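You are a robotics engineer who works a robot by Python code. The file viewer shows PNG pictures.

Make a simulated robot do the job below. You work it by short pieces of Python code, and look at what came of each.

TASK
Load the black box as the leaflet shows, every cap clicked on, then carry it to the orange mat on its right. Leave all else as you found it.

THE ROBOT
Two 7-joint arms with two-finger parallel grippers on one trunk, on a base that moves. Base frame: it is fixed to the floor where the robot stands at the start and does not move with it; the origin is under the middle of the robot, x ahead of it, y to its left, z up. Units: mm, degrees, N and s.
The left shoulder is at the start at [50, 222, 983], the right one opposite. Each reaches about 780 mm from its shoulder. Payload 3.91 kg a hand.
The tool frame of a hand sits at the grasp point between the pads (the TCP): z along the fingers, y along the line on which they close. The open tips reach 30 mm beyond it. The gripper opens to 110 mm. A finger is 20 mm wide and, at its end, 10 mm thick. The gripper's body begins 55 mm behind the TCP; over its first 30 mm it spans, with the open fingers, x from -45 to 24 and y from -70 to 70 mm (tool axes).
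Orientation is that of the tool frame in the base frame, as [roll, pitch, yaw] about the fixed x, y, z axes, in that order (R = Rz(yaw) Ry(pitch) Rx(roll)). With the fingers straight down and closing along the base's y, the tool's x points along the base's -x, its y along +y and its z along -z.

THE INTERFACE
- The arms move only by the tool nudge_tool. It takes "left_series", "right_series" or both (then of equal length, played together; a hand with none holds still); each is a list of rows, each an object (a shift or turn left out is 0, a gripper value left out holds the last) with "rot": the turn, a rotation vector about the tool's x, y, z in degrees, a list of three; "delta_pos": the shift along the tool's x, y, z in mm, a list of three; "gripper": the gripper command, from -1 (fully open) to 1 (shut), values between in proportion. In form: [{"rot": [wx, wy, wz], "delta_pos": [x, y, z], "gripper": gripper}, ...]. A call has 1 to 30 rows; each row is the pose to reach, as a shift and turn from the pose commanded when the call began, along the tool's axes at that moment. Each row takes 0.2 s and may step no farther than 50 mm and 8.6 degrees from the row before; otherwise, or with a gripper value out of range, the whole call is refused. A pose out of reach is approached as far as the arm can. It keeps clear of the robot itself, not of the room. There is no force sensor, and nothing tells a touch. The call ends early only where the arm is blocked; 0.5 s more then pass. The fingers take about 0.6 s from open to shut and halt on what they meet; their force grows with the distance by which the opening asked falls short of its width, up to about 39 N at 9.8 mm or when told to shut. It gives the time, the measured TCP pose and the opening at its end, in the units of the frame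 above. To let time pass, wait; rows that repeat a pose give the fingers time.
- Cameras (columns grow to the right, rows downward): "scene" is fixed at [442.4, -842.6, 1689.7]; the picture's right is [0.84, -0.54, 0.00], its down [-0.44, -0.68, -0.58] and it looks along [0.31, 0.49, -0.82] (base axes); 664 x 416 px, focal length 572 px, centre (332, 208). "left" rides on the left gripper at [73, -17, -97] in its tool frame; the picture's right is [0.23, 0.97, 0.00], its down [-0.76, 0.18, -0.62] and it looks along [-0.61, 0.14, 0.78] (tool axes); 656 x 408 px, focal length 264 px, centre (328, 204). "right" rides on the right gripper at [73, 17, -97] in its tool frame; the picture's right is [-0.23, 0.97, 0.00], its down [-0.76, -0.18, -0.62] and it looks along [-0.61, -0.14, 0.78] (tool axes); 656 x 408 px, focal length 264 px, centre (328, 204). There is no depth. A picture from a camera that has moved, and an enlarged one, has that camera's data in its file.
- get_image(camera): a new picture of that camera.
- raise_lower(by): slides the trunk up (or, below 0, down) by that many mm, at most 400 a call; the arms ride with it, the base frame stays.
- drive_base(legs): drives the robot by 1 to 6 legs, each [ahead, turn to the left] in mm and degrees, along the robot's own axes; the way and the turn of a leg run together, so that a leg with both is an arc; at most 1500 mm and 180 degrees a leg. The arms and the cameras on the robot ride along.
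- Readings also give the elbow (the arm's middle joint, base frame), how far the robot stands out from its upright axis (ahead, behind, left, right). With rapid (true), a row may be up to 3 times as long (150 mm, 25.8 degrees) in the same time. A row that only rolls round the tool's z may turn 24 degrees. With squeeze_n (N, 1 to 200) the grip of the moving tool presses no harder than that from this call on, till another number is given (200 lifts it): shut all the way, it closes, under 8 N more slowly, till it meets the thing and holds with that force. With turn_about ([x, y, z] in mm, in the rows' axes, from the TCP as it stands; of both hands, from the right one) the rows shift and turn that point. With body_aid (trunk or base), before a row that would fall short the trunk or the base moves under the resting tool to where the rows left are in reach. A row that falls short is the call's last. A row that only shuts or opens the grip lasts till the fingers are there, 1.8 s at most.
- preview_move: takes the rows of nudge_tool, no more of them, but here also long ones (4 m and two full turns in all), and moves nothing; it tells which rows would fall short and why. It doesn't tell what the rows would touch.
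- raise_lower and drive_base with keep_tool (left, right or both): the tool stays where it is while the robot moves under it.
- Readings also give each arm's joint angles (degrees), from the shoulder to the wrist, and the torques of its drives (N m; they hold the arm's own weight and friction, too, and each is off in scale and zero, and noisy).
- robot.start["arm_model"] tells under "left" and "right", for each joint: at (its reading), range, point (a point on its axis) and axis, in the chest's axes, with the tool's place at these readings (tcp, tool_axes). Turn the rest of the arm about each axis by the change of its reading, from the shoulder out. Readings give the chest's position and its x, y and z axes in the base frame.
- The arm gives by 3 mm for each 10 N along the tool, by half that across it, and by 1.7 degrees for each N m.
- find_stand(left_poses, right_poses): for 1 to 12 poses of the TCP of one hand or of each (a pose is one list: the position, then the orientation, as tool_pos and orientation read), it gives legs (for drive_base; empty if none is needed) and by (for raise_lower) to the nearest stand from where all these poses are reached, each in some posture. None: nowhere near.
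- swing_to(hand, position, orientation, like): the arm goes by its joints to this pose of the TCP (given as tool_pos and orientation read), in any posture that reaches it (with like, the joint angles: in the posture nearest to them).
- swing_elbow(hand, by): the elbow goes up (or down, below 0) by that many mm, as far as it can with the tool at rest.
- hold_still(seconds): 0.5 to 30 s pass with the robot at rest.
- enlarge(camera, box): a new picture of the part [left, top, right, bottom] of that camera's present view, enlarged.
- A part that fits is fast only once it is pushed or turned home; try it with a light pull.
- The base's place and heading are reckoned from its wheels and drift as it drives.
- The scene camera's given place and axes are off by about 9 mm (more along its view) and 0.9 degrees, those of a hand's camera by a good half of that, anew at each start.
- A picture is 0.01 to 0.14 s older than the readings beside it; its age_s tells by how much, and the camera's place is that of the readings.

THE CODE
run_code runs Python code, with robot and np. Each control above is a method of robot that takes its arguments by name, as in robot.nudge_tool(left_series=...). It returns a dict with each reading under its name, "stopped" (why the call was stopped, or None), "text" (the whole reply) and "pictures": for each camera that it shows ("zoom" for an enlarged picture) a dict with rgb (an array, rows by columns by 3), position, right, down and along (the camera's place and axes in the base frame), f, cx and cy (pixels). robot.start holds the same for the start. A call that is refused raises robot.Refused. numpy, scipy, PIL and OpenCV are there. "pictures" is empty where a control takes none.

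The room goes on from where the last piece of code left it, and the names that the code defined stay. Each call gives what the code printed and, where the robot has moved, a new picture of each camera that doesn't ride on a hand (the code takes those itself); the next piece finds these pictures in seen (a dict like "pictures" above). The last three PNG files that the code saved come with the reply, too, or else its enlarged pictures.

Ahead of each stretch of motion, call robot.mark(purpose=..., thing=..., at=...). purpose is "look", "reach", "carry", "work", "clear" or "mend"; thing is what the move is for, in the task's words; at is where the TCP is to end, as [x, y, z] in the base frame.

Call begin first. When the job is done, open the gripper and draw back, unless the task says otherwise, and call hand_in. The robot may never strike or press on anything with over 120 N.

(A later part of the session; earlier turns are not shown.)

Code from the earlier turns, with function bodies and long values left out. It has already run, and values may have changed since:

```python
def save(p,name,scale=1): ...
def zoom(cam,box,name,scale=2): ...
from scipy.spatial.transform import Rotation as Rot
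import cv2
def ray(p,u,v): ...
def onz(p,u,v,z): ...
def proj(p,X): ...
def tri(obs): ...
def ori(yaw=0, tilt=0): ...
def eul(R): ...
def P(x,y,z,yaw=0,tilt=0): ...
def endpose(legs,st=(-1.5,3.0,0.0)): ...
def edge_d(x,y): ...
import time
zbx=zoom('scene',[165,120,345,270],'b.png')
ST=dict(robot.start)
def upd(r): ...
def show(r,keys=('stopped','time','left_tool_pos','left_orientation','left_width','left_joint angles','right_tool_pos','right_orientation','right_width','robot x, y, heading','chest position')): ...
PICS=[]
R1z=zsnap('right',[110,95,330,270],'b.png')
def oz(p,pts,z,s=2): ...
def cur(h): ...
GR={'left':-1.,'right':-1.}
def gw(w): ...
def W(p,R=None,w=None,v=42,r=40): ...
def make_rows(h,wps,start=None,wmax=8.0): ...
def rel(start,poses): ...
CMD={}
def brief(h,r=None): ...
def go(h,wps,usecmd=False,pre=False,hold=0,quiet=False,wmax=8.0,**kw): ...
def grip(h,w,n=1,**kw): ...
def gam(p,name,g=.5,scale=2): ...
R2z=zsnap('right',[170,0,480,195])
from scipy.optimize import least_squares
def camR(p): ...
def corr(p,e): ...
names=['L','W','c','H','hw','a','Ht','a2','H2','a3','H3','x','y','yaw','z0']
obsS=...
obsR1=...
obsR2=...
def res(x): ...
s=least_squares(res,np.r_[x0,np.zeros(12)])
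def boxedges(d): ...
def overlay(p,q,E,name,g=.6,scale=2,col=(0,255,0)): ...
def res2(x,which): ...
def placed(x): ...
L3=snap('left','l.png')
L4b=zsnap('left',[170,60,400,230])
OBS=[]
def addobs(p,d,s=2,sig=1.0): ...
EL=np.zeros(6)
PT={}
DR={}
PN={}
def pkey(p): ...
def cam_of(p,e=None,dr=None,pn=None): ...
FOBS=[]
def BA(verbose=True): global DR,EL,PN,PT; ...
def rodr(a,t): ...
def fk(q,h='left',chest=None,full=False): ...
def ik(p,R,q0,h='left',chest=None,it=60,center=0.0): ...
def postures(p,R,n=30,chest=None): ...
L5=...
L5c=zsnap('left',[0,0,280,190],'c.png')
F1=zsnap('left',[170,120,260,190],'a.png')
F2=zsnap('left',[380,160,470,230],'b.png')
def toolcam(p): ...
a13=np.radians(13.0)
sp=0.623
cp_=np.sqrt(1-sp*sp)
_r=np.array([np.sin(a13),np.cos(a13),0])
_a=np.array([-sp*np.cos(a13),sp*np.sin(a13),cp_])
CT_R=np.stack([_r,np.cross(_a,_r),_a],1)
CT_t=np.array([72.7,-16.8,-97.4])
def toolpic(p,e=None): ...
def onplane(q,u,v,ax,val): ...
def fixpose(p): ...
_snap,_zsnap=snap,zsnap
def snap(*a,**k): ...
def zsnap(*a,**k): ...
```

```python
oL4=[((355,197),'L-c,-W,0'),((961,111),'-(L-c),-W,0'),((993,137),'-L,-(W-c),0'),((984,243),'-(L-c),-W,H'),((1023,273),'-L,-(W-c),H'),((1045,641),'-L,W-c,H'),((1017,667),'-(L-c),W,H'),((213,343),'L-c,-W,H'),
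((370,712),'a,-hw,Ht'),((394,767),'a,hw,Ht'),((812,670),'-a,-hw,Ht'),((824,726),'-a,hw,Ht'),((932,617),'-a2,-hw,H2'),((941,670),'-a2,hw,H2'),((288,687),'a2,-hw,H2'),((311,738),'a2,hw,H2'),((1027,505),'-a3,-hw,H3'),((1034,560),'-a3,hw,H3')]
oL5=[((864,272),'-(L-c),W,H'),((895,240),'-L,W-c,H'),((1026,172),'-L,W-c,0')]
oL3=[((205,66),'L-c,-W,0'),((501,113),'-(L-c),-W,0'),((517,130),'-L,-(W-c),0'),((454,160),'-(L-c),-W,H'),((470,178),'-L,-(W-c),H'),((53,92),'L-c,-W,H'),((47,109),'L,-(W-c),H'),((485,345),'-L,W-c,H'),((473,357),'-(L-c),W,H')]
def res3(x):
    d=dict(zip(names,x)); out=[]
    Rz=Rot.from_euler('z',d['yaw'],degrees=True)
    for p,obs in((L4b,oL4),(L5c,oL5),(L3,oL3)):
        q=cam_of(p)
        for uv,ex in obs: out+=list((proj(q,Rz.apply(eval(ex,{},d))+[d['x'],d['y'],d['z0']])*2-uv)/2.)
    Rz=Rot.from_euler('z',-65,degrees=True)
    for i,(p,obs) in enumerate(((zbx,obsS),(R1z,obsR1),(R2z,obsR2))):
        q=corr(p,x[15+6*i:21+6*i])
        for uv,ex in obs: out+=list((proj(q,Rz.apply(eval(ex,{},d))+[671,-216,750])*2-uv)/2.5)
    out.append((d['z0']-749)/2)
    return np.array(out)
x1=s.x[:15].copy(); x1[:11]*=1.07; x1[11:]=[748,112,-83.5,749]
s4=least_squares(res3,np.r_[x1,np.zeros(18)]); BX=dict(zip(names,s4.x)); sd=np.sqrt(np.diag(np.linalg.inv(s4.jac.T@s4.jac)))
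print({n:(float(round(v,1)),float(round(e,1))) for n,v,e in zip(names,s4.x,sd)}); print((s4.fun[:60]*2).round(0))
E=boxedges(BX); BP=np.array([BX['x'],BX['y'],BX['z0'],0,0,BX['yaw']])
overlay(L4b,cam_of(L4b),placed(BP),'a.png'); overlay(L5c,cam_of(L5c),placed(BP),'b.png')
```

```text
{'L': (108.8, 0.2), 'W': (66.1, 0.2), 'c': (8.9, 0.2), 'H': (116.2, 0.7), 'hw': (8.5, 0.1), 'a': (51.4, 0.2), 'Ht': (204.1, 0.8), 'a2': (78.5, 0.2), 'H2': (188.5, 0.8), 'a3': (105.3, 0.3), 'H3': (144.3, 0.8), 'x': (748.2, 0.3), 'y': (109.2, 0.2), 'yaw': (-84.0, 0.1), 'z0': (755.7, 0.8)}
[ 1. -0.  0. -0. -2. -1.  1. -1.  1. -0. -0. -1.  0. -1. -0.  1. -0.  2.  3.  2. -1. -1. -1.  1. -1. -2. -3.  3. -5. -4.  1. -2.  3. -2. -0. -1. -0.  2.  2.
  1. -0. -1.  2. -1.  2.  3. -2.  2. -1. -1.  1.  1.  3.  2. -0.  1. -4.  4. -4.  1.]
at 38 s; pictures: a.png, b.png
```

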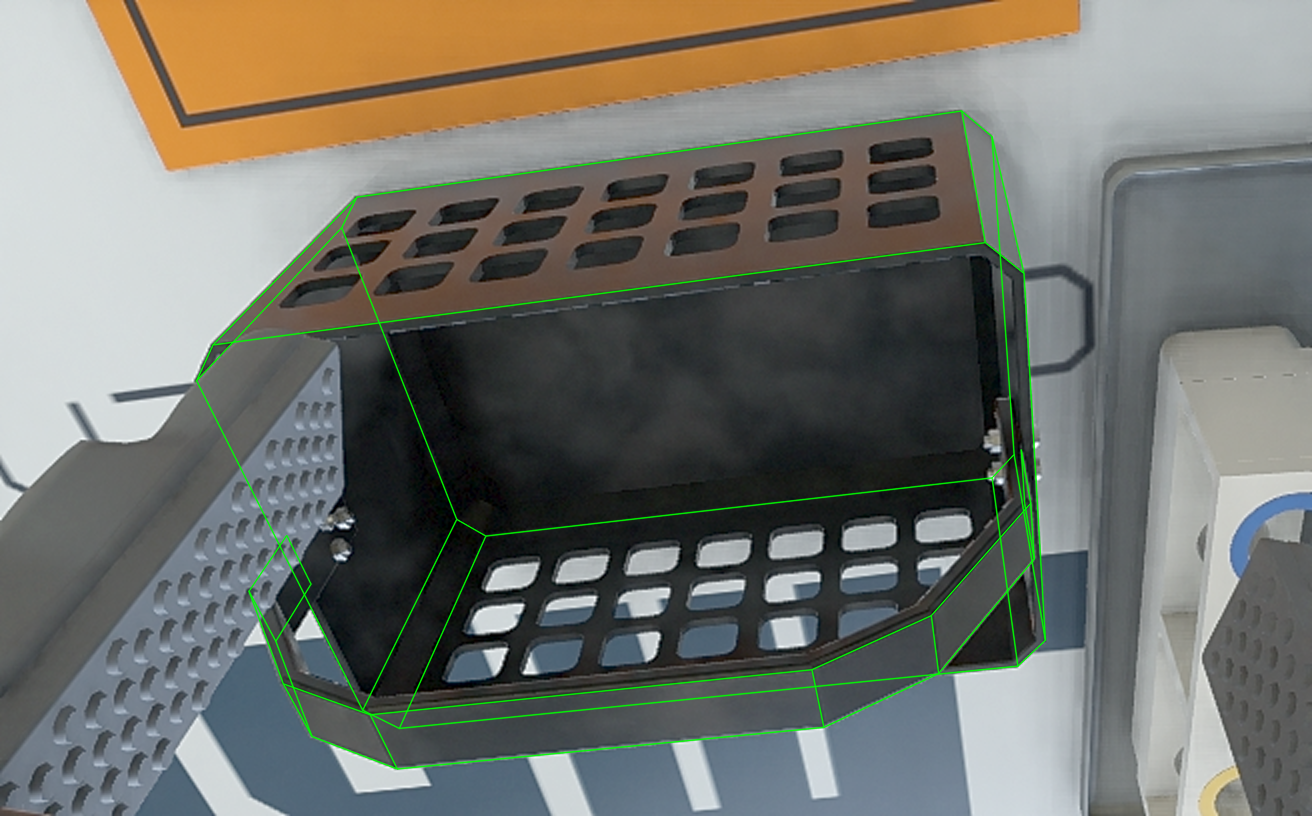

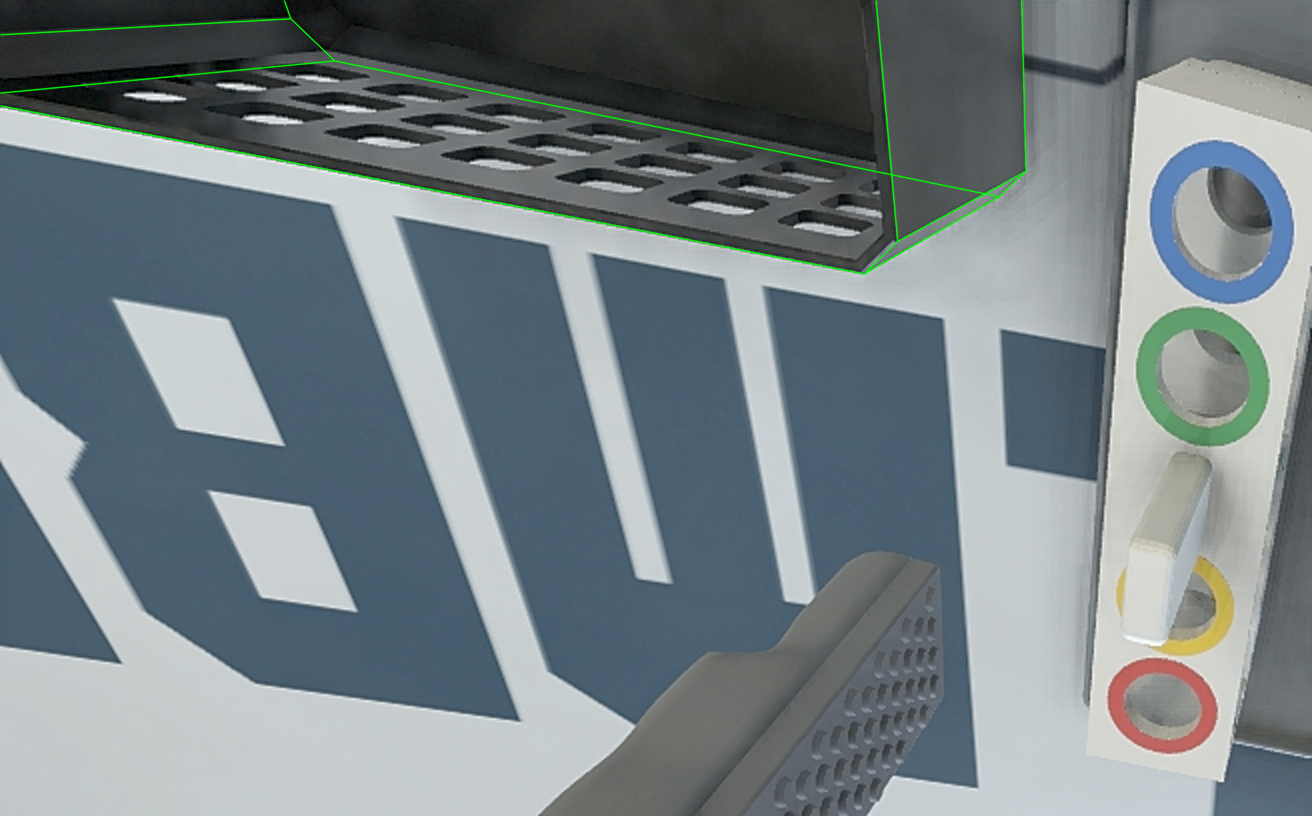

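```python
import re
def zgroup(k):
    if re.match(r'^(m\d|mat|i\d|b\d|tbl)',k): return 'table'
    if re.match(r'^r[12]',k): return 'rack'
    if re.match(r'^t\d',k): return 'tube'
    if re.match(r'^tb',k): return 'tab'
    if re.match(r'^pk_[nf]',k): return 'pack'
    if re.match(r'^R[FN]',k): return 'rackin'
    return None
BOBS=[(L4b,oL4,2.),(L5c,oL5,2.),(L3,oL3,1.5)]   # left views of the box at its loading place
SHAPE=[(zbx,obsS),(R1z,obsR1),(R2z,obsR2)]
XS=s4.x[15:].copy(); ZG={}
def BA(verbose=True):
    global EL,PT,DR,PN,BX,XS,ZG,BP,E
    cnt={}
    for p,k,u,v,sg in OBS: cnt.setdefault(k,set()).add(pkey(p))
    ks=[k for k in cnt if len(cnt[k])>=2]; ob=[o for o in OBS if o[1] in ks]
    eps=sorted({o[0].get('ep',0) for o in ob}-{0}); pk=sorted({pkey(o[0]) for o in ob}|{pkey(b[0]) for b in BOBS})
    X0=np.array([PT[k] if k in PT else tri([(cam_of(p),u,v) for p,kk,u,v,sg in ob if kk==k])[0] for k in ks])
    gs=sorted({zgroup(k) for k in ks}-{None}); gi=[np.array([i for i,k in enumerate(ks) if zgroup(k)==g]) for g in gs]
    x=np.r_[EL,np.concatenate([DR.get(e,np.zeros(3)) for e in eps]),np.concatenate([PN.get(k,np.zeros(6)) for k in pk]),np.ravel(X0),[X0[i,2].mean() for i in gi],[BX[n] for n in names],XS]
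    groups={}
    for o in ob: groups.setdefault(id(o[0]),[]).append(o)
    G=[(g[0][0],np.array([ks.index(o[1]) for o in g]),np.array([[o[2],o[3]] for o in g]),np.array([o[4] for o in g])[:,None]) for g in groups.values()]
    n1=6+3*len(eps); n2=n1+6*len(pk); n3=n2+3*len(ks); n4=n3+len(gs); n5=n4+15
    comp=lambda obs:(np.array([o[0] for o in obs],float),compile('['+','.join('('+o[1]+')' for o in obs)+']','','eval'))
    BO=[(p,*comp(o),sg) for p,o,sg in BOBS]; SO=[(p,*comp(o)) for p,o in SHAPE]
    def un(x): return x[:6],{e:x[6+3*i:9+3*i] for i,e in enumerate(eps)},{k:x[n1+6*i:n1+6*i+6] for i,k in enumerate(pk)},x[n2:n3].reshape(-1,3),x[n3:n4],dict(zip(names,x[n4:n5])),x[n5:]
    def f(x):
        e,dr,pn,X,zg,d,xs=un(x); out=[]
        for p,ii,uv,sg in G: out.append(((proj(cam_of(p,e,dr,pn),X[ii])-uv)/sg).ravel())
        for p,Xt,uv,sg in FOBS: out.append((proj(corr(p,e),Xt)-uv).ravel()/sg)
        out.append(e/[3,3,5,.35,.35,.35])
        for k in eps: out.append(dr[k]/([4,4,.8] if k==1 else [2,2,.4]))
        for k in pk: out.append(pn[k]/[.4,.4,.4,.06,.06,.06])
        for z,i,g in zip(zg,gi,gs): out.append((X[i,2]-z)/(.3 if g in('table','rack','rackin') else .8))
        Rz=Rot.from_euler('z',d['yaw'],degrees=True)
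        for p,uv,ex,sg in BO: out.append(((proj(cam_of(p,e,dr,pn),Rz.apply(eval(ex,{},d))+[d['x'],d['y'],d['z0']])*2-uv)/sg).ravel())
        Rz=Rot.from_euler('z',-65,degrees=True)
        for i,(p,uv,ex) in enumerate(SO): out.append(((proj(corr(p,xs[6*i:6*i+6]),Rz.apply(eval(ex,{},d))+[671,-216,750])*2-uv)/2.5).ravel())
        out.append([(d['z0']-zg[gs.index('table')])/.7])
        return np.concatenate(out)
    sol=least_squares(f,x,loss='soft_l1',f_scale=2,x_scale='jac',max_nfev=25)
    EL,DR,PN,X,zg,BX,XS=un(sol.x); PT.update({k:X[i] for i,k in enumerate(ks)}); ZG=dict(zip(gs,zg))
    E=boxedges(BX); BP=np.array([BX['x'],BX['y'],BX['z0'],0,0,BX['yaw']])
    sd=np.sqrt(np.diag(np.linalg.inv(sol.jac.T@sol.jac)))
    print('EL',EL.round(2),'sd',sd[:6].round(2),'drift',{k:v.round(2).tolist() for k,v in DR.items()},'rms',np.sqrt(np.mean(sol.fun**2)).round(2),'max',np.abs(sol.fun).max().round(1))
    print({g:(round(float(z),1),round(float(e),1)) for g,z,e in zip(gs,zg,sd[n3:n4])}); print({n:round(float(v),1) for n,v in BX.items()})
    print('pose noise max',np.abs(np.array(list(PN.values()))).max(0).round(2))
    if verbose: print({k:X[i].round(1).tolist() for i,k in enumerate(ks)})
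    return sol
t=time.time(); sol=BA(); print(time.time()-t)
# right camera check with its fingers
a13r=-a13
```

```text
EL [ 7.88 -1.47 -7.69 -0.68 -0.41 -0.2 ] sd [0.44 0.42 0.55 0.13 0.14 0.12] drift {1: [-0.62, 0.08, -0.36], 2: [0.18, -0.22, -0.01]} rms 0.72 max 4.2
{'pack': (863.4, 1.9), 'rack': (857.6, 1.4), 'tab': (922.8, 1.4), 'table': (752.6, 2.1), 'tube': (863.5, 1.6)}
{'L': 108.8, 'W': 66.0, 'c': 8.9, 'H': 116.4, 'hw': 8.5, 'a': 51.4, 'Ht': 204.3, 'a2': 78.6, 'H2': 188.7, 'a3': 105.4, 'H3': 144.6, 'x': 748.5, 'y': 109.2, 'yaw': -84.0, 'z0': 755.5}
pose noise max [0.03 0.35 0.5  0.07 0.07 0.03]
{'r1b': [770.1, 297.1, 857.6], 'r1g': [808.4, 298.8, 857.6], 'r1y': [876.6, 302.0, 857.6], 'r1r': [914.7, 303.6, 857.6], 'r2b': [777.1, 436.5, 857.6], 'r2g': [815.1, 438.0, 857.7], 'r2y': [883.7, 440.6, 857.6], 'r2r': [921.3, 443.0, 857.7], 'r1nr': [747.1, 272.5, 857.6], 'r1nl': [744.7, 319.6, 857.6], 'r1fr': [940.1, 281.9, 857.6], 'r2nr': [753.5, 410.8, 857.7], 'r2nl': [751.9, 458.3, 857.6], 'r2fl': [945.3, 467.9, 857.6], 't0': [741.0, 510.0, 863.1], 't1': [738.6, 556.1, 863.8], 't2': [736.3, 602.5, 863.5], 't3': [734.0, 649.6, 863.5], 't6': [810.6, 606.8, 863.6], 't7': [808.8, 653.3, 863.6], 'tb2nr': [836.4, 432.7, 922.9], 'tb2nl': [835.3, 443.0, 923.0], 'tb2fr': [862.2, 434.1, 922.8], 'tb2fl': [862.0, 445.2, 922.7], 'st_nr': [717.8, 482.9, 783.1], 'pk_nr': [704.9, 342.4, 863.5], 'pk_nl': [703.4, 365.4, 863.1], 'pk_fr': [883.0, 353.0, 863.4], 'pk_fl': [880.3, 374.5, 863.4], 'pk_br': [704.3, 343.6, 751.8], 'pk_bl': [701.8, 363.7, 755.1], 'cb1': [715.6, 436.5, 767.2], 'mat_r': [684.5, -57.8, 752.5], 'mat_l': [651.3, 238.1, 752.6], 'm1': [1049.0, 219.3, 752.5], 't4': [815.8, 513.4, 863.5], 't5': [813.4, 559.9, 863.6], 'm2': [981.1, 94.8, 752.5], 'm3': [982.8, 81.9, 752.5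], 'm4': [976.3, 138.3, 752.5], 'm5': [847.8, 198.7, 752.5], 'm6': [854.5, 138.1, 752.6], 'i1': [846.2, 217.5, 752.6], 'i2': [893.5, 223.1, 752.6], 'bxc1': [803.0, 215.7, 873.2], 'bxc2': [793.2, 223.4, 873.7]}
19.06262493133545
at 38 s; pictures: none, as the robot has not moved
```

```python
def bframe(b=None):
    b=BP if b is None else b
    a=np.radians(b[5]); return np.array([b[0],b[1],0.]),np.array([np.cos(a),np.sin(a),0]),np.array([-np.sin(a),np.cos(a),0])
def B(u,v,z,b=None):
    o,U,V=bframe(b); return o+U*u+V*v+[0,0,z]
def tcp_from_tip(tip,R): return np.array(tip,float)-R.apply([0,0,30])
def track(poses,q0,center=20):
    q=np.array(q0,float); out=[]
    for p,R in poses:
        q,e=ik(np.array(p,float),R,q,center=center,it=80); out.append((q.copy(),e))
    return out
tests={}
for al in (35,45):
    R=ori(3.5,al); tests[f'tray {al}']=(tcp_from_tip([734,355,851],R),R); tests[f'tray up {al}']=(tcp_from_tip([734,355,1000],R),R)
    R=ori(96-13.7,al); tests[f'right end {al}']=(tcp_from_tip(B(58,-27,853),R),R); R=ori(96,al); tests[f'right end up {al}']=(tcp_from_tip(B(58,-37,985),R),R)
    R=ori(96,-al); tests[f'left straddle {al}']=(tcp_from_tip(B(-60,0,850),R),R)
    R=ori(-84+13.7,al); tests[f'left end {al}']=(tcp_from_tip(B(-58,-27,853),R),R)
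for k,(p,R) in tests.items():
    print(k,p.round())
    for q in postures(p,R,12)[:4]: print('   ',q.round(0),'elbow',fk(q,full=True)[2][3].round(0))
```

```text
tray 35 [717. 354. 876.]
    [  60.  130.  -68.  144. -117.   69.  -92.] elbow [ 503.  605. 1108.]
    [133.  -8. 110. 144. -62. -43. -96.] elbow [ 497.  149. 1210.]
    [ -50.   52.   71.  144. -128.  106. -115.] elbow [520. 589. 901.]
    [ 70. -10.  73. 144. 125.  99. 118.] elbow [521.  97. 916.]
tray up 35 [ 717.  354. 1025.]
    [  61.  130.  -34.  132.  -87.   89. -110.] elbow [ 496.  605. 1116.]
    [ 61. 130. -34. 132.  93. -90.  70.] elbow [ 496.  605. 1115.]
    [115. -17.  66. 132. -97. -79. -64.] elbow [ 479.   92. 1141.]
right end 35 [725.  32. 878.]
    [115. -15. 143.  58.  11.  87. -58.] elbow [ 488.   86. 1120.]
    [107. -22. 123.  58.  29.  91. -67.] elbow [ 466.   68. 1086.]
    [ 116.   19. -147.   58.  -56.  101.  -25.] elbow [ 611.  180. 1122.]
    [  79.  -23.   62.   58. -105. -112.   96.] elbow [465.  61. 971.]
right end up 35 [ 720.   31. 1010.]
    [117. -11. 128.  39.  21. 115. -55.] elbow [ 507.  103. 1138.]
    [ 117.  -11.  128.   39. -159. -115.  125.] elbow [ 507.  102. 1138.]
left straddle 35 [740. 186. 875.]
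    [ 116.  104. -108.  116.  -82.   66.  -17.] elbow [604. 551. 985.]
    [ 93. 103. -89. 116. -79.  60. -18.] elbow [ 604.  554. 1011.]
    [-15.  63.  39. 116. -95.  87. -17.] elbow [603. 514. 891.]
    [ 26. 115. -40. 116. 124. -38. 149.] elbow [ 595.  532. 1124.]
left end 35 [710. 180. 878.]
    [ 31. 117. -42. 128.  99. -36.   8.] elbow [ 585.  542. 1125.]
    [-42.  71.  56. 128.  81. -73.   8.] elbow [599. 547. 945.]
    [ 135.   -8.  122.  128.  -84.  -67. -130.] elbow [ 491.  153. 1216.]
    [ -41.   71.   55.  128.  -99.   74. -172.] elbow [599. 547. 943.]
tray 45 [713. 354. 872.]
tray up 45 [ 713.  354. 1021.]
    [  67.  130.  -38.  140.  -98.   88. -105.] elbow [ 489.  614. 1099.]
    [ 68. 130. -38. 140.  82. -89.  75.] elbow [ 491.  614. 1097.]
    [ 167.  -23.  110.  140. -111.  -24.  -61.] elbow [ 347.  234. 1286.]
right end 45 [725.  28. 874.]
    [100. -20. 118.  47.  26.  99. -64.] elbow [ 478.   65. 1055.]
    [  82.  -22.   70.   47. -117. -112.  103.] elbow [474.  62. 980.]
    [ 84. -22.  77.  47.  58. 110. -76.] elbow [472.  61. 990.]
    [ 109.   14. -147.   47.  -59.  110.  -28.] elbow [ 598.  149. 1092.]
right end up 45 [ 720.   27. 1006.]
left straddle 45 [740. 190. 871.]
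    [ 114.  110. -109.  118.  -78.   55.  -25.] elbow [581. 571. 973.]
    [-15.  53.  44. 118. -96.  85. -23.] elbow [574. 509. 845.]
    [ 45. 113. -60. 118. 128. -32. 140.] elbow [ 583.  559. 1092.]
    [ 121.    1.  114.  118.  100.   91. -144.] elbow [ 557.  148. 1160.]
left end 45 [708. 184. 874.]
    [ 134.   -3.  122.  132.  -75.  -75. -142.] elbow [ 518.  165. 1211.]
    [ 33. 121. -52. 132.  96. -17.   7.] elbow [ 568.  550. 1139.]
    [   9.  135.  -43.  132. -125.   -5. -124.] elbow [ 560.  484. 1215.]
    [  -0.   35.   42.  132. -117.  102.  170.] elbow [547. 439. 778.]
at 38 s; pictures: none, as the robot has not moved
```

```python
Rg=ori(3.2,10); tip=np.array([741.1,355.9,847.5]); pg=tcp_from_tip(tip,Rg)
robot.mark(purpose='reach',thing='cold pack',at=pg.round().tolist())
wp=[W(pg-Rg.apply([0,0,60]),Rg,w=40)]
r=go('left',wp,pre=True)
if 'every row is in reach' in r['text']:
    go('left',wp)
    L6=snap('left','l.png'); L6a=zsnap('left',[200,0,480,250],'a.png'); L6f=zsnap('left',[240,120,400,270]); gam(L6f,'b.png',.6)
```

```text
5 rows; every row is in reach
left t 39.9 stop None pos [724.3, 356.0, 935.9] yaw 3.7 z-axis [ 0.179  0.01  -0.984] w 40.2 
   q [44.0, 131.6, -44.9, 121.2, -70.6, 75.9, -120.2] tau [-0.26, 6.81, 4.99, -2.72, -0.1, -0.1, 0.02] chest z 1011.1
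at 40 s; pictures: scene, l.png, a.png, b.png
```

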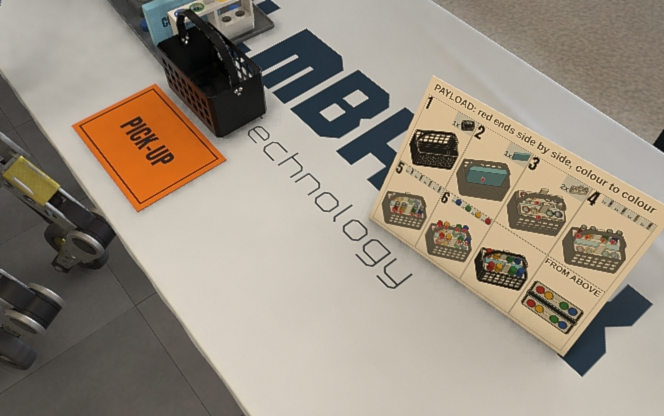

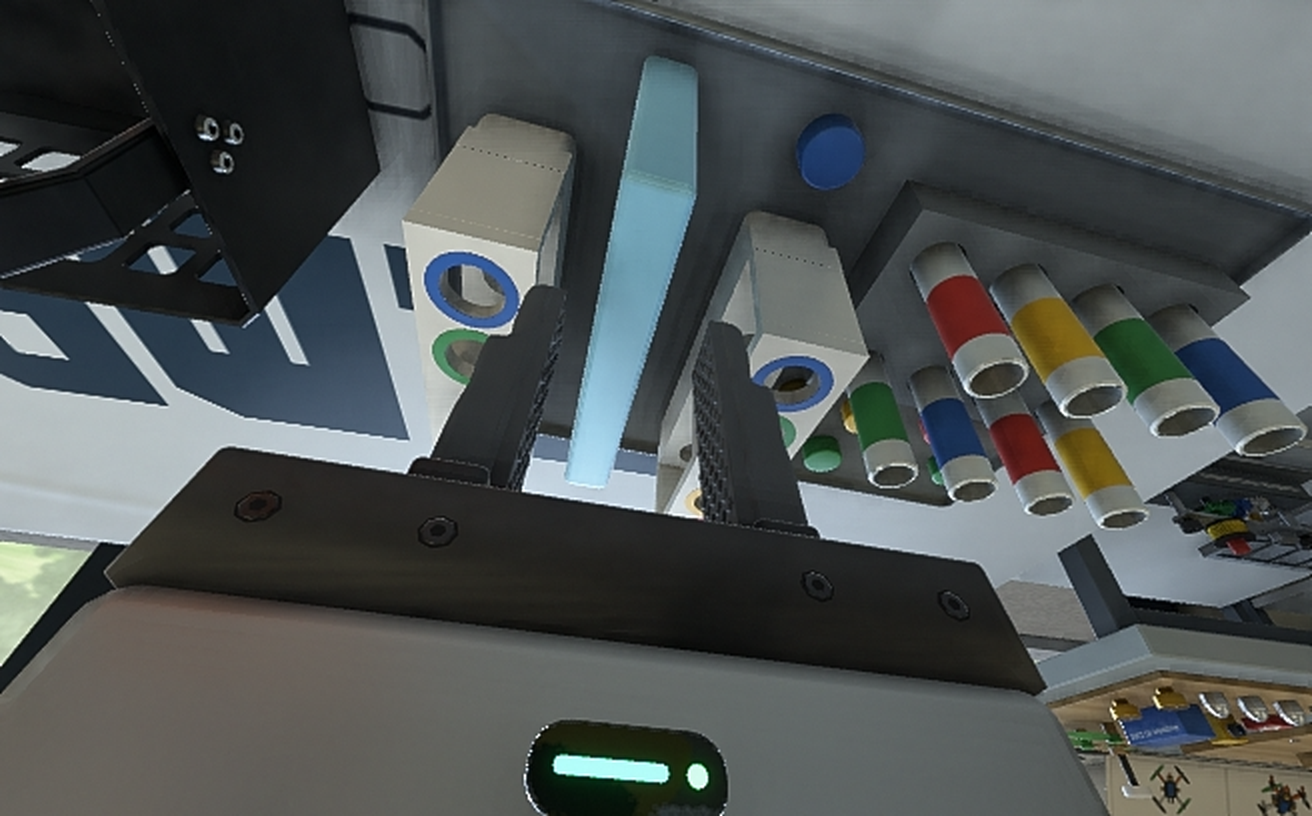

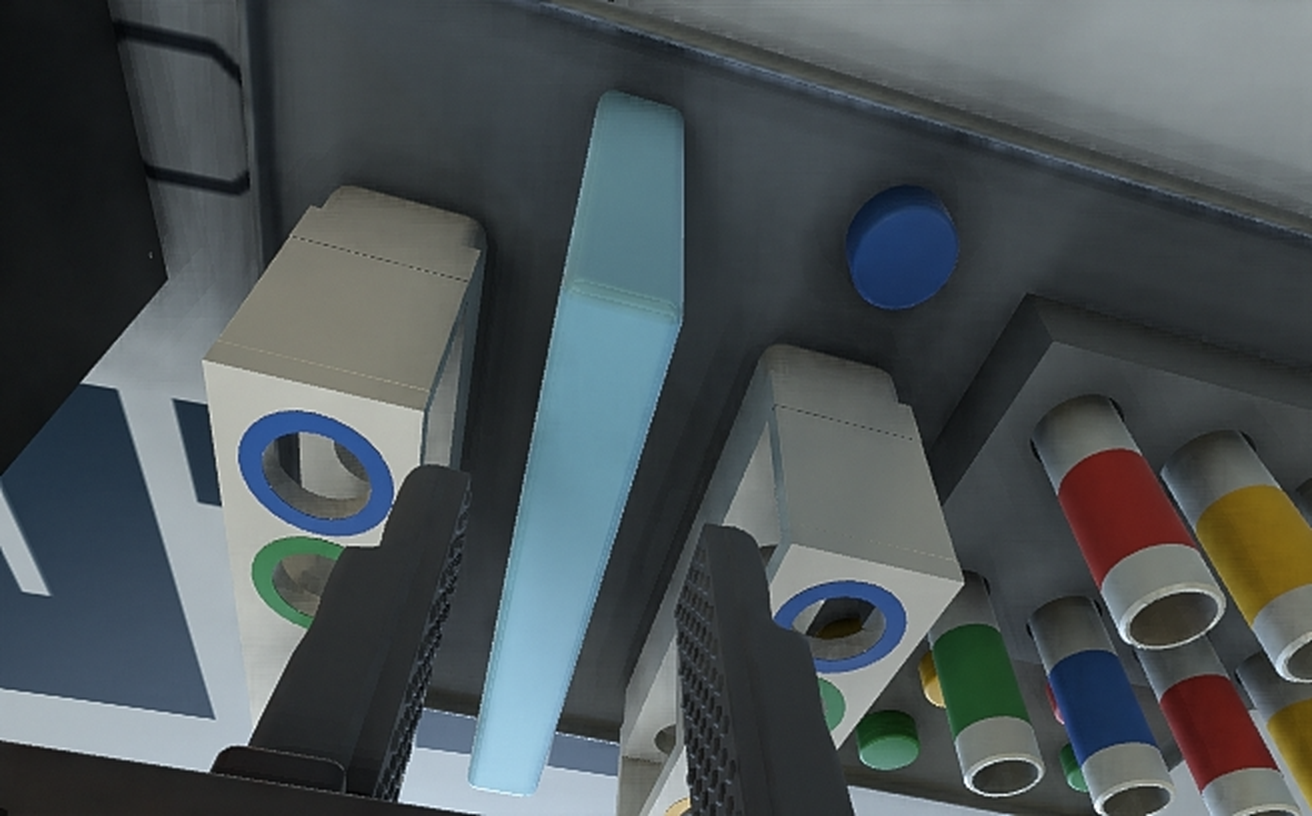

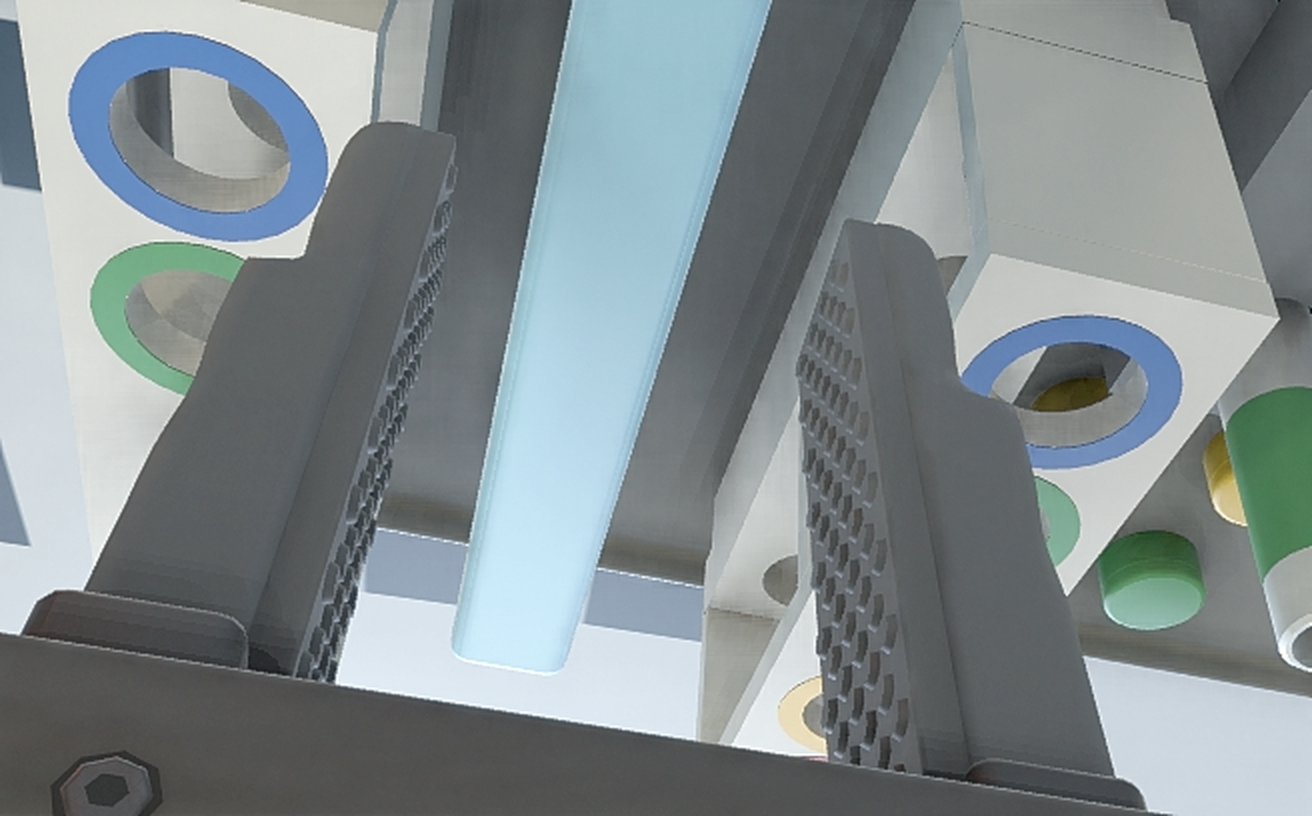

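```python
q=cam_of(L6a)
pred={k:(proj(q,PT[k])*2).round() for k in ('r1b','r1nr','r1nl','r2nr','r2nl','r2b','t0','t4','pk_nr','pk_nl','pk_fr','pk_fl','st_nr','m1','m4','i1')}; print(pred)
addobs(L6a,dict(r1nr=(203,359),r1nl=(423,408),r2nr=(791,545),r2nl=(964,582),st_nr=(1054,341),m1=(215,719),m7=(51,596),m4=(22,593),i1=(172,399),i2=(198,503),m5=(118,389)))
addobs(L6a,dict(r1b=(315,475),r2b=(840,628),t0=(1172,616),t4=(1004,776),t5=(1134,801)),sig=1.5)
BOBS.append((L6,[((381,170),'-L,W-c,0'),((262,310),'-L,W-c,H'),((242,326),'-(L-c),W,H')],1.5))
FOBS+= [(toolpic(L6f),np.array([9.5,-20.1,30]),np.array([454,135])/2,2.5),(toolpic(L6f),np.array([9.5,20.1,30]),np.array([846,220])/2,2.5),(toolpic(L6f),np.array([-9.5,20.1,30]),np.array([797,375])/2,2.5)]
sol=BA()
def ftri(a,uva,wa,b,uvb,wb,sgn):
    qa=toolpic(a,EL); qb=toolpic(b,EL); qa['position']=qa['position']-[0,sgn*wa/2,0]; qb['position']=qb['position']-[0,sgn*wb/2,0]
    return tri([(qa,uva[0]/2,uva[1]/2),(qb,uvb[0]/2,uvb[1]/2)])
print('tip',ftri(F1,(701,138),109.8,L6f,(454,135),40.2,-1),ftri(F2,(493,141),109.8,L6f,(846,220),40.2,1))
print('step',ftri(F1,(76,370),109.8,L6f,(245,258),40.2,-1),ftri(F2,(942,547),109.8,L6f,(1015,407),40.2,1))
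print('carriage',ftri(L5,(183,421),109.8,L6f,(52,592),40.2,-1),ftri(L5,(262,430),109.8,L6f,(240,622),40.2,-1),ftri(L5,(985,557),109.8,L6f,(1130,782),40.2,1))
print('root',ftri(L5,(213,421),109.8,L6f,(86,590),40.2,-1),ftri(L5,(962,548),109.8,L6f,(1113,776),40.2,1))
```

```text
{'r1b': array([314., 471.]), 'r1nr': array([197., 356.]), 'r1nl': array([421., 407.]), 'r2nr': array([786., 538.]), 'r2nl': array([960., 579.]), 'r2b': array([836., 624.]), 't0': array([1171.,  612.]), 't4': array([1003.,  772.]), 'pk_nr': array([560., 280.]), 'pk_nl': array([680., 307.]), 'pk_fr': array([470., 783.]), 'pk_fl': array([533., 791.]), 'st_nr': array([1049.,  339.]), 'm1': array([210., 720.]), 'm4': array([ 15., 593.]), 'i1': array([167., 402.])}
EL [ 7.78 -1.55 -7.58 -0.67 -0.36 -0.24] sd [0.37 0.36 0.53 0.11 0.12 0.11] drift {1: [-0.48, 0.49, -0.37], 2: [0.23, 0.16, -0.02]} rms 0.77 max 8.1
{'pack': (863.4, 1.7), 'rack': (857.9, 0.9), 'tab': (923.1, 1.2), 'table': (749.9, 1.5), 'tube': (864.2, 1.2)}
{'L': 108.8, 'W': 66.0, 'c': 8.9, 'H': 116.4, 'hw': 8.5, 'a': 51.4, 'Ht': 204.2, 'a2': 78.6, 'H2': 188.6, 'a3': 105.4, 'H3': 144.5, 'x': 748.7, 'y': 109.6, 'yaw': -84.0, 'z0': 755.5}
pose noise max [0.21 0.39 0.51 0.08 0.06 0.04]
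{'r1b': [770.2, 297.5, 857.9], 'r1g': [808.4, 299.3, 857.9], 'r1y': [876.5, 302.6, 857.9], 'r1r': [914.5, 304.1, 857.8], 'r2b': [777.0, 436.9, 857.9], 'r2g': [814.9, 438.4, 857.9], 'r2y': [883.4, 441.0, 857.9], 'r2r': [921.0, 443.4, 857.9], 'r1nr': [747.2, 273.0, 857.8], 'r1nl': [744.6, 319.9, 857.9], 'r1fr': [939.9, 282.5, 857.9], 'r2nr': [753.6, 411.4, 858.0], 'r2nl': [751.7, 458.6, 857.9], 'r2fl': [944.9, 468.4, 857.9], 't0': [740.7, 509.9, 863.6], 't1': [738.2, 556.1, 864.4], 't2': [735.8, 602.3, 864.1], 't3': [733.5, 649.3, 864.2], 't6': [810.1, 606.7, 864.3], 't7': [808.2, 653.1, 864.3], 'tb2nr': [836.2, 433.0, 923.1], 'tb2nl': [835.1, 443.3, 923.2], 'tb2fr': [862.0, 434.5, 923.1], 'tb2fl': [861.7, 445.5, 922.9], 'st_nr': [717.6, 483.3, 783.3], 'pk_nr': [705.0, 342.7, 863.5], 'pk_nl': [703.4, 365.7, 863.2], 'pk_fr': [883.0, 353.5, 863.4], 'pk_fl': [880.2, 375.0, 863.5], 'pk_br': [704.3, 344.0, 751.9], 'pk_bl': [701.8, 364.1, 755.3], 'cb1': [715.5, 436.8, 767.5], 'mat_r': [685.5, -59.1, 749.8], 'mat_l': [651.9, 238.6, 749.9], 'm1': [1051.6, 220.0, 749.8], 't4': [815.3, 513.3, 864.2], 't5': [813.0, 559.7, 864.3], 'm2': [983.3, 94.5, 749.8], 'm3': [984.9, 81.6, 749.9], 'm4': [978.5, 138.5, 749.8], 'm5': [848.6, 198.6, 749.8], 'm6': [855.7, 137.7, 749.9], 'i1': [846.9, 217.5, 749.8], 'i2': [894.9, 223.2, 749.9], 'bxc1': [803.2, 216.2, 873.0], 'bxc2': [793.4, 223.8, 873.5], 'm7': [977.0, 150.9, 749.8]}
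tip (array([ 8.1, -0.9, 33.1]), [0.1, 0.1]) (array([ 8.5,  0.8, 31.9]), [0.0, 0.0])
step (array([  8.7, -14.6,   3.2]), [0.1, 0.1]) (array([ 8.8, 14.7,  3. ]), [0.1, 0.1])
carriage (array([ 12.4, -15.1, -41.3]), [0.1, 0.1]) (array([ 12.4,  -4.1, -40.9]), [0.2, 0.2]) (array([ 11.2,  14.1, -41.9]), [0.2, 0.2])
root (array([  8.4, -14.7, -36.8]), [0.1, 0.1]) (array([  3.4,  18.1, -34.2]), [0.2, 0.2])
at 40 s; pictures: none, as the robot has not moved
```

```python
FOBS[:]=[(p,np.array([np.sign(X[0])*9.6,np.sign(X[1])*(abs(X[1])+.85),30]),uv,sg) for p,X,uv,sg in FOBS]
import inspect
_src_fix=True
def BA(verbose=True):
    global EL,PT,DR,PN,BX,XS,ZG,BP,E
    cnt={}
    for p,k,u,v,sg in OBS: cnt.setdefault(k,set()).add(pkey(p))
    ks=[k for k in cnt if len(cnt[k])>=2]; ob=[o for o in OBS if o[1] in ks]
    eps=sorted({o[0].get('ep',0) for o in ob}-{0}); pk=sorted({pkey(o[0]) for o in ob}|{pkey(b[0]) for b in BOBS})
    X0=np.array([PT[k] if k in PT else tri([(cam_of(p),u,v) for p,kk,u,v,sg in ob if kk==k])[0] for k in ks])
    gs=sorted({zgroup(k) for k in ks}-{None}); gi=[np.array([i for i,k in enumerate(ks) if zgroup(k)==g]) for g in gs]
    x=np.r_[EL,np.concatenate([DR.get(e,np.zeros(3)) for e in eps]),np.concatenate([PN.get(k,np.zeros(6)) for k in pk]),np.ravel(X0),[X0[i,2].mean() for i in gi],[BX[n] for n in names],XS]
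    groups={}
    for o in ob: groups.setdefault(id(o[0]),[]).append(o)
    G=[(g[0][0],np.array([ks.index(o[1]) for o in g]),np.array([[o[2],o[3]] for o in g]),np.array([o[4] for o in g])[:,None]) for g in groups.values()]
    n1=6+3*len(eps); n2=n1+6*len(pk); n3=n2+3*len(ks); n4=n3+len(gs); n5=n4+15
    comp=lambda obs:(np.array([o[0] for o in obs],float),compile('['+','.join('('+o[1]+')' for o in obs)+']','','eval'))
    BO=[(p,*comp(o),sg) for p,o,sg in BOBS]; SO=[(p,*comp(o)) for p,o in SHAPE]
    def un(x): return x[:6],{e:x[6+3*i:9+3*i] for i,e in enumerate(eps)},{k:x[n1+6*i:n1+6*i+6] for i,k in enumerate(pk)},x[n2:n3].reshape(-1,3),x[n3:n4],dict(zip(names,x[n4:n5])),x[n5:]
    cache={}
    def cc(p,e,dr,pn):
        key=(id(p),e.tobytes(),pn[pkey(p)].tobytes(),dr[p['ep']].tobytes() if p.get('ep',0) else 0)
        if key not in cache: cache[key]=cam_of(p,e,dr,pn)
        return cache[key]
    def c2(p,e):
        key=(id(p),e.tobytes())
        if key not in cache: cache[key]=corr(p,e)
        return cache[key]
    def f(x):
        e,dr,pn,X,zg,d,xs=un(x); out=[]
        for p,ii,uv,sg in G: out.append(((proj(cc(p,e,dr,pn),X[ii])-uv)/sg).ravel())
        for p,Xt,uv,sg in FOBS: out.append((proj(c2(p,e),Xt)-uv).ravel()/sg)
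        out.append(e/[3,3,5,.35,.35,.35])
        for k in eps: out.append(dr[k]/([4,4,.8] if k==1 else [2,2,.4]))
        for k in pk: out.append(pn[k]/[.4,.4,.4,.06,.06,.06])
        for z,i,g in zip(zg,gi,gs): out.append((X[i,2]-z)/(.3 if g in('table','rack','rackin') else .8))
        Rz=Rot.from_euler('z',d['yaw'],degrees=True)
        for p,uv,ex,sg in BO: out.append(((proj(cc(p,e,dr,pn),Rz.apply(eval(ex,{},d))+[d['x'],d['y'],d['z0']])*2-uv)/sg).ravel())
        Rz=Rot.from_euler('z',-65,degrees=True)
        for i,(p,uv,ex) in enumerate(SO): out.append(((proj(c2(p,xs[6*i:6*i+6]),Rz.apply(eval(ex,{},d))+[671,-216,750])*2-uv)/2.5).ravel())
        return np.concatenate(out)
    sol=least_squares(f,x,loss='soft_l1',f_scale=2,x_scale='jac',max_nfev=20)
    EL,DR,PN,X,zg,BX,XS=un(sol.x); PT.update({k:X[i] for i,k in enumerate(ks)}); ZG=dict(zip(gs,zg))
    E=boxedges(BX); BP=np.array([BX['x'],BX['y'],BX['z0'],0,0,BX['yaw']])
    sd=np.sqrt(np.diag(np.linalg.inv(sol.jac.T@sol.jac)))
    print('EL',EL.round(2),'sd',sd[:6].round(2),'drift',{k:v.round(2).tolist() for k,v in DR.items()},'rms',np.sqrt(np.mean(sol.fun**2)).round(2),'max',np.abs(sol.fun).max().round(1))
    print({g:(round(float(z),1),round(float(e),1)) for g,z,e in zip(gs,zg,sd[n3:n4])}); print({n:round(float(v),1) for n,v in BX.items()})
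    print('pose noise max',np.abs(np.array(list(PN.values()))).max(0).round(2))
    if verbose: print({k:X[i].round(1).tolist() for i,k in enumerate(ks)})
    return sol
sol=BA()
print('tip',ftri(F1,(701,138),109.8,L6f,(454,135),40.2,-1),ftri(F2,(493,141),109.8,L6f,(846,220),40.2,1))
q=toolpic(L5,EL); print(q['position'],[onplane(q,u/2,v/2,0,24).round(1).tolist() for u,v in ((222,448),(985,562),(110,586),(1044,693))])
q=cam_of(L6a); print([onz(q,u/2,v/2,ZG['pack']-1.5).round(1).tolist() for u,v in ((561,300),(681,325),(469,775),(540,785),(510,560),(606,560))])
```

```text
EL [  8.01  -1.14 -10.04  -0.64  -0.38  -0.26] sd [0.37 0.37 0.53 0.11 0.11 0.11] drift {1: [-0.61, 0.65, -0.37], 2: [0.08, 0.2, -0.02]} rms 0.67 max 3.9
{'pack': (865.4, 1.7), 'rack': (859.7, 0.9), 'tab': (924.8, 1.2), 'table': (749.7, 1.5), 'tube': (865.9, 1.2)}
{'L': 108.8, 'W': 66.0, 'c': 9.0, 'H': 115.2, 'hw': 8.5, 'a': 51.4, 'Ht': 202.9, 'a2': 78.5, 'H2': 187.4, 'a3': 105.2, 'H3': 143.3, 'x': 747.0, 'y': 109.7, 'yaw': -83.9, 'z0': 759.3}
pose noise max [0.26 0.38 0.5  0.08 0.04 0.04]
{'r1b': [768.8, 297.3, 859.7], 'r1g': [807.1, 299.1, 859.7], 'r1y': [875.2, 302.4, 859.7], 'r1r': [913.2, 304.0, 859.7], 'r2b': [775.6, 436.7, 859.7], 'r2g': [813.5, 438.2, 859.7], 'r2y': [882.0, 440.8, 859.7], 'r2r': [919.6, 443.3, 859.7], 'r1nr': [745.8, 272.8, 859.7], 'r1nl': [743.2, 319.7, 859.7], 'r1fr': [938.6, 282.4, 859.7], 'r2nr': [752.2, 411.3, 859.8], 'r2nl': [750.3, 458.5, 859.7], 'r2fl': [943.6, 468.2, 859.7], 't0': [739.3, 509.8, 865.4], 't1': [736.8, 556.0, 866.2], 't2': [734.4, 602.3, 865.9], 't3': [732.1, 649.3, 865.9], 't6': [808.7, 606.6, 866.0], 't7': [806.7, 653.1, 866.0], 'tb2nr': [834.9, 433.0, 924.9], 'tb2nl': [833.7, 443.3, 925.0], 'tb2fr': [860.7, 434.4, 924.8], 'tb2fl': [860.4, 445.5, 924.7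], 'st_nr': [716.1, 483.2, 785.0], 'pk_nr': [703.5, 342.6, 865.6], 'pk_nl': [701.9, 365.6, 865.2], 'pk_fr': [881.5, 353.3, 865.5], 'pk_fl': [878.7, 374.9, 865.5], 'pk_br': [702.7, 343.7, 754.0], 'pk_bl': [700.3, 363.9, 757.3], 'cb1': [714.0, 436.6, 769.4], 'mat_r': [684.6, -61.0, 749.7], 'mat_l': [650.8, 238.4, 749.7], 'm1': [1052.2, 219.5, 749.7], 't4': [814.0, 513.3, 866.0], 't5': [811.6, 559.7, 866.0], 'm2': [983.5, 93.3, 749.7], 'm3': [985.1, 80.3, 749.7], 'm4': [978.8, 137.5, 749.7], 'm5': [848.2, 197.7, 749.7], 'm6': [855.2, 136.5, 749.7], 'i1': [846.5, 216.7, 749.7], 'i2': [894.7, 222.4, 749.7], 'bxc1': [801.8, 216.0, 875.0], 'bxc2': [792.0, 223.7, 875.6], 'm7': [977.6, 149.9, 749.7]}
tip (array([ 9.4, -1. , 30.9]), [0.1, 0.1]) (array([ 9.8,  0.7, 29.8]), [0.0, 0.0])
[  81.46517637  -10.60156868 -104.54436454] [[24.0, -54.2, -56.3], [24.0, 54.9, -55.4], [24.0, -52.9, -75.7], [24.0, 52.8, -75.1]]
[[707.7, 342.7, 863.9], [705.4, 366.2, 863.9], [878.1, 351.5, 863.9], [875.5, 375.7, 863.9], [776.9, 346.2, 863.9], [769.1, 369.0, 863.9]]
at 40 s; pictures: none, as the robot has not moved
```

```python
Rg=ori(3.1,10); tip=np.array([739.5,356.3,849.5]); pg=tcp_from_tip(tip,Rg)
go('left',[W(pg,Rg,w=36,v=22)])
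def packedges(c,yaw,L=89,T=11.2,H=110,R=None):
    cs=np.array([[a*L,b*T,h*H] for a in(-1,1) for b in(-1,1) for h in(0,1)],float)
    R=R if R is not None else Rot.from_euler('z',yaw,degrees=True)
    X=R.apply(cs)+c
    return np.array([[X[i],X[j]] for i in range(8) for j in range(i) if bin(i^j).count('1')==1])
L7=zsnap('left',[180,0,480,270]); overlay(L7,cam_of(L7),packedges(np.array([791.5,359.1,755.4]),3.1),'a.png',g=.8)
```

```text
left t 41.1 stop None pos [737.8, 354.2, 877.2] yaw 2.7 z-axis [ 0.168  0.01  -0.986] w 36.3 
   q [41.0, 127.4, -52.9, 121.4, -77.6, 67.2, -118.7] tau [1.0, 8.23, 4.8, -1.82, -0.17, -0.22, 0.0] chest z 1011.2
at 41 s; pictures: scene, a.png
```

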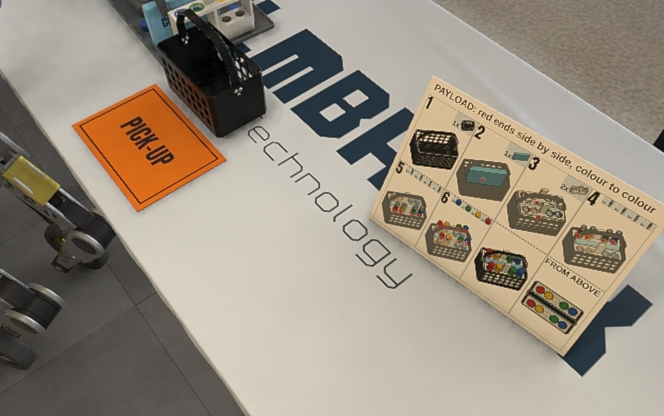

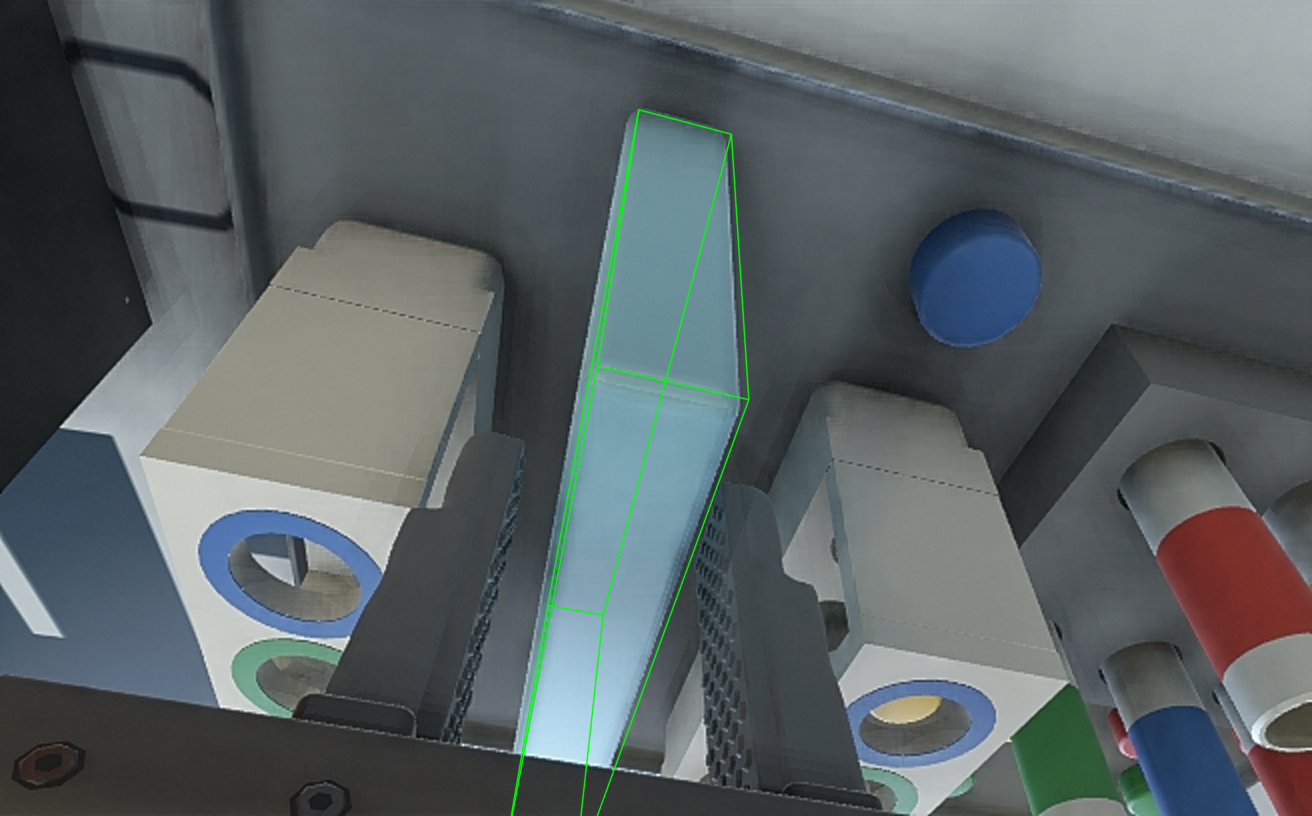

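```python
print(pg, L6['Tp'], L7['Tp'], 2*L7['Tp']-L7['tp'], 2*L6['Tp']-L6['tp'])
print(fk(ST['left_joint angles'])[0], ST['chest position'], ST['chest axes'])
r=upd(robot.hold_still(seconds=0.5)); brief('left',r); print(fk(ST['left_joint angles'])[0], ST['chest position'])
L7b=zsnap('left',[180,0,480,270]); print(L7b['Tp'],2*L7b['Tp']-L7b['tp'])
g1=cv2.cvtColor(L7['rgb'].astype(np.uint8),cv2.COLOR_RGB2GRAY).astype(np.float32); g2=cv2.cvtColor(L7b['rgb'].astype(np.uint8),cv2.COLOR_RGB2GRAY).astype(np.float32)
print(cv2.phaseCorrelate(g1[:200],g2[:200]))
```

```text
[734.29817781 356.01827938 879.04423259] [724.55145383 355.58163047 935.8034083 ] [738.05006734 353.72985736 877.13436567] [738.30013469 353.25971472 877.06873134] [724.80290765 355.16326094 935.7068166 ]
[737.51472979 354.68637046 876.64811901] [177.0, 260.8, 1011.2] [[0.5687, -0.8225, 0.0], [0.8225, 0.5687, 0.0], [0.0, 0.0, 1.0]]
left t 41.6 stop None pos [735.7, 353.8, 877.2] yaw 2.6 z-axis [ 0.17   0.009 -0.985] w 36.3 
   q [41.1, 127.4, -52.9, 121.4, -77.6, 67.2, -118.7] tau [1.11, 8.08, 5.01, -1.85, -0.16, -0.13, 0.04] chest z 1011.2
[737.64811578 354.49345683 876.98266093] [177.0, 260.8, 1011.2]
[737.00181734 353.50523258 877.4321013 ] [738.30363467 353.21046516 877.6642026 ]
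((0.8036260906536654, -0.42284208544141677), 0.9114411728470414)
at 42 s; pictures: scene, 123_zoom.png
```

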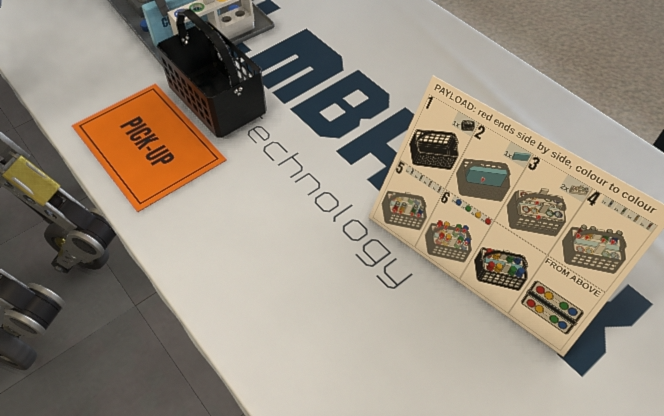

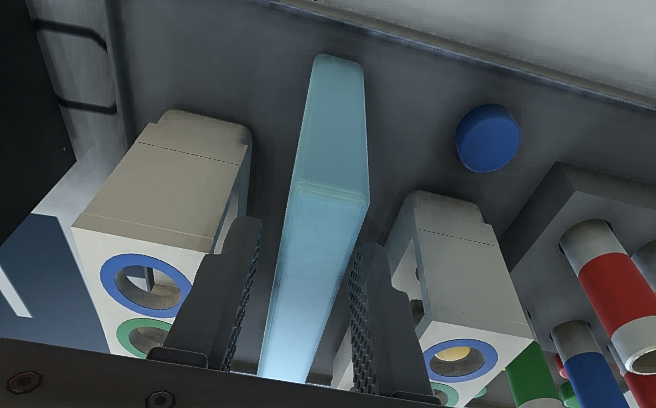

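```python
LOG=[]
def best(h='left'):
    # mean of the TCP reading and of the pose that comes with the hand camera's picture
    if h!='left': return cur(h)
    p=snap('left'); PICS.pop()
    f,Rf=fk(ST['left_joint angles'])
    return p['Tp'],p['TR']
TRUE={}
def go(h,wps,usecmd=False,pre=False,hold=0,quiet=False,wmax=8.0,**kw):
    s0=CMD[h] if usecmd else best(h)
    st,poses=make_rows(h,wps,s0,wmax)
    poses=poses+[poses[-1]]*hold
    if pre:
        r=robot.preview_move(**{h+'_series':rel(st,poses[:30])}); print(len(poses),'rows;',r['text']); return r
    while poses:
        part,poses=poses[:30],poses[30:]
        r=upd(robot.nudge_tool(**{h+'_series':rel(st,part)},**kw))
        if h in TRUE:
            tp,tR=TRUE[h]; TRUE[h]=(tp+tR.apply(st[1].inv().apply(part[-1][0]-st[0])),tR*st[1].inv()*part[-1][1])
        st=part[-1][:2]; GR[h]=part[-1][2]; CMD[h]=st
        if r['stopped']: print('STOPPED',r['text']); raise RuntimeError('stopped')
    b=best(h); err=b[0]-st[0]; er=(b[1]*st[1].inv()).as_rotvec(degrees=True)
    LOG.append(dict(h=h,start=s0[0],aim=st[0],got=b[0],err=err,er=er,q=ST[h+'_joint angles'],chain=(b[0]-TRUE[h][0]) if h in TRUE else None,chest=ST['chest position']))
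    if not quiet: print('t',r['time'],'at',b[0].round(1),'err',err.round(1),er.round(1),'chain',None if h not in TRUE else (b[0]-TRUE[h][0]).round(1),'w',ST[h+'_width'],'q',np.round(ST[h+'_joint angles']).astype(int),'chest',ST['chest position'])
    return r
def safe(h,wps,**kw):
    r=robot.preview_move(**{h+'_series':rel(*(lambda s,p:(s,p[:30]))(*make_rows(h,wps,CMD[h] if kw.get('usecmd') else best(h))))})
    if 'every row is in reach' not in r['text']: print(r['text']); raise RuntimeError('not in reach')
    return go(h,wps,**kw)
TRUE['left']=best()
robot.mark(purpose='reach',thing='cold pack',at=pg.round().tolist())
grip('left',0); print(ST['left_joint torques'])
L8=zsnap('left',[180,0,480,270])
G0=best()
robot.mark(purpose='carry',thing='cold pack',at=B(45,-37,907).round().tolist())
go('left',[W(G0[0]+[0,0,22],v=12)]); print(ST['left_joint torques'])
L9=zsnap('left',[180,0,480,270])
def pack_in(p,G,c0=np.array([791.5,358.3,755.4]),yaw=3.1):
    Rr=p['TR']*G[1].inv(); return packedges(p['Tp']+Rr.apply(c0-G[0]),0,R=Rr*Rot.from_euler('z',yaw,degrees=True))
overlay(L8,cam_of(L8),pack_in(L8,G0),'a.png',g=.8); overlay(L9,cam_of(L9),pack_in(L9,G0),'b.png',g=.8)
```

```text
grip left w 23.4 pos [735.8, 353.9, 877.3] None
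[0.95, 7.79, 5.13, -1.68, -0.14, -0.19, 0.1]
t 43.1 at [736.5 355.  899.2] err [ 0.2  1.1 -0.5] [0.  0.5 0.1] chain [-0.5  1.5 -0.2] w 23.4 q [  42  129  -50  120  -74   71 -120] chest [177.3, 260.8, 1011.2]
[1.6, 8.99, 6.51, -2.72, -0.46, -0.3, 0.07]
at 43 s; pictures: scene, a.png, b.png
```

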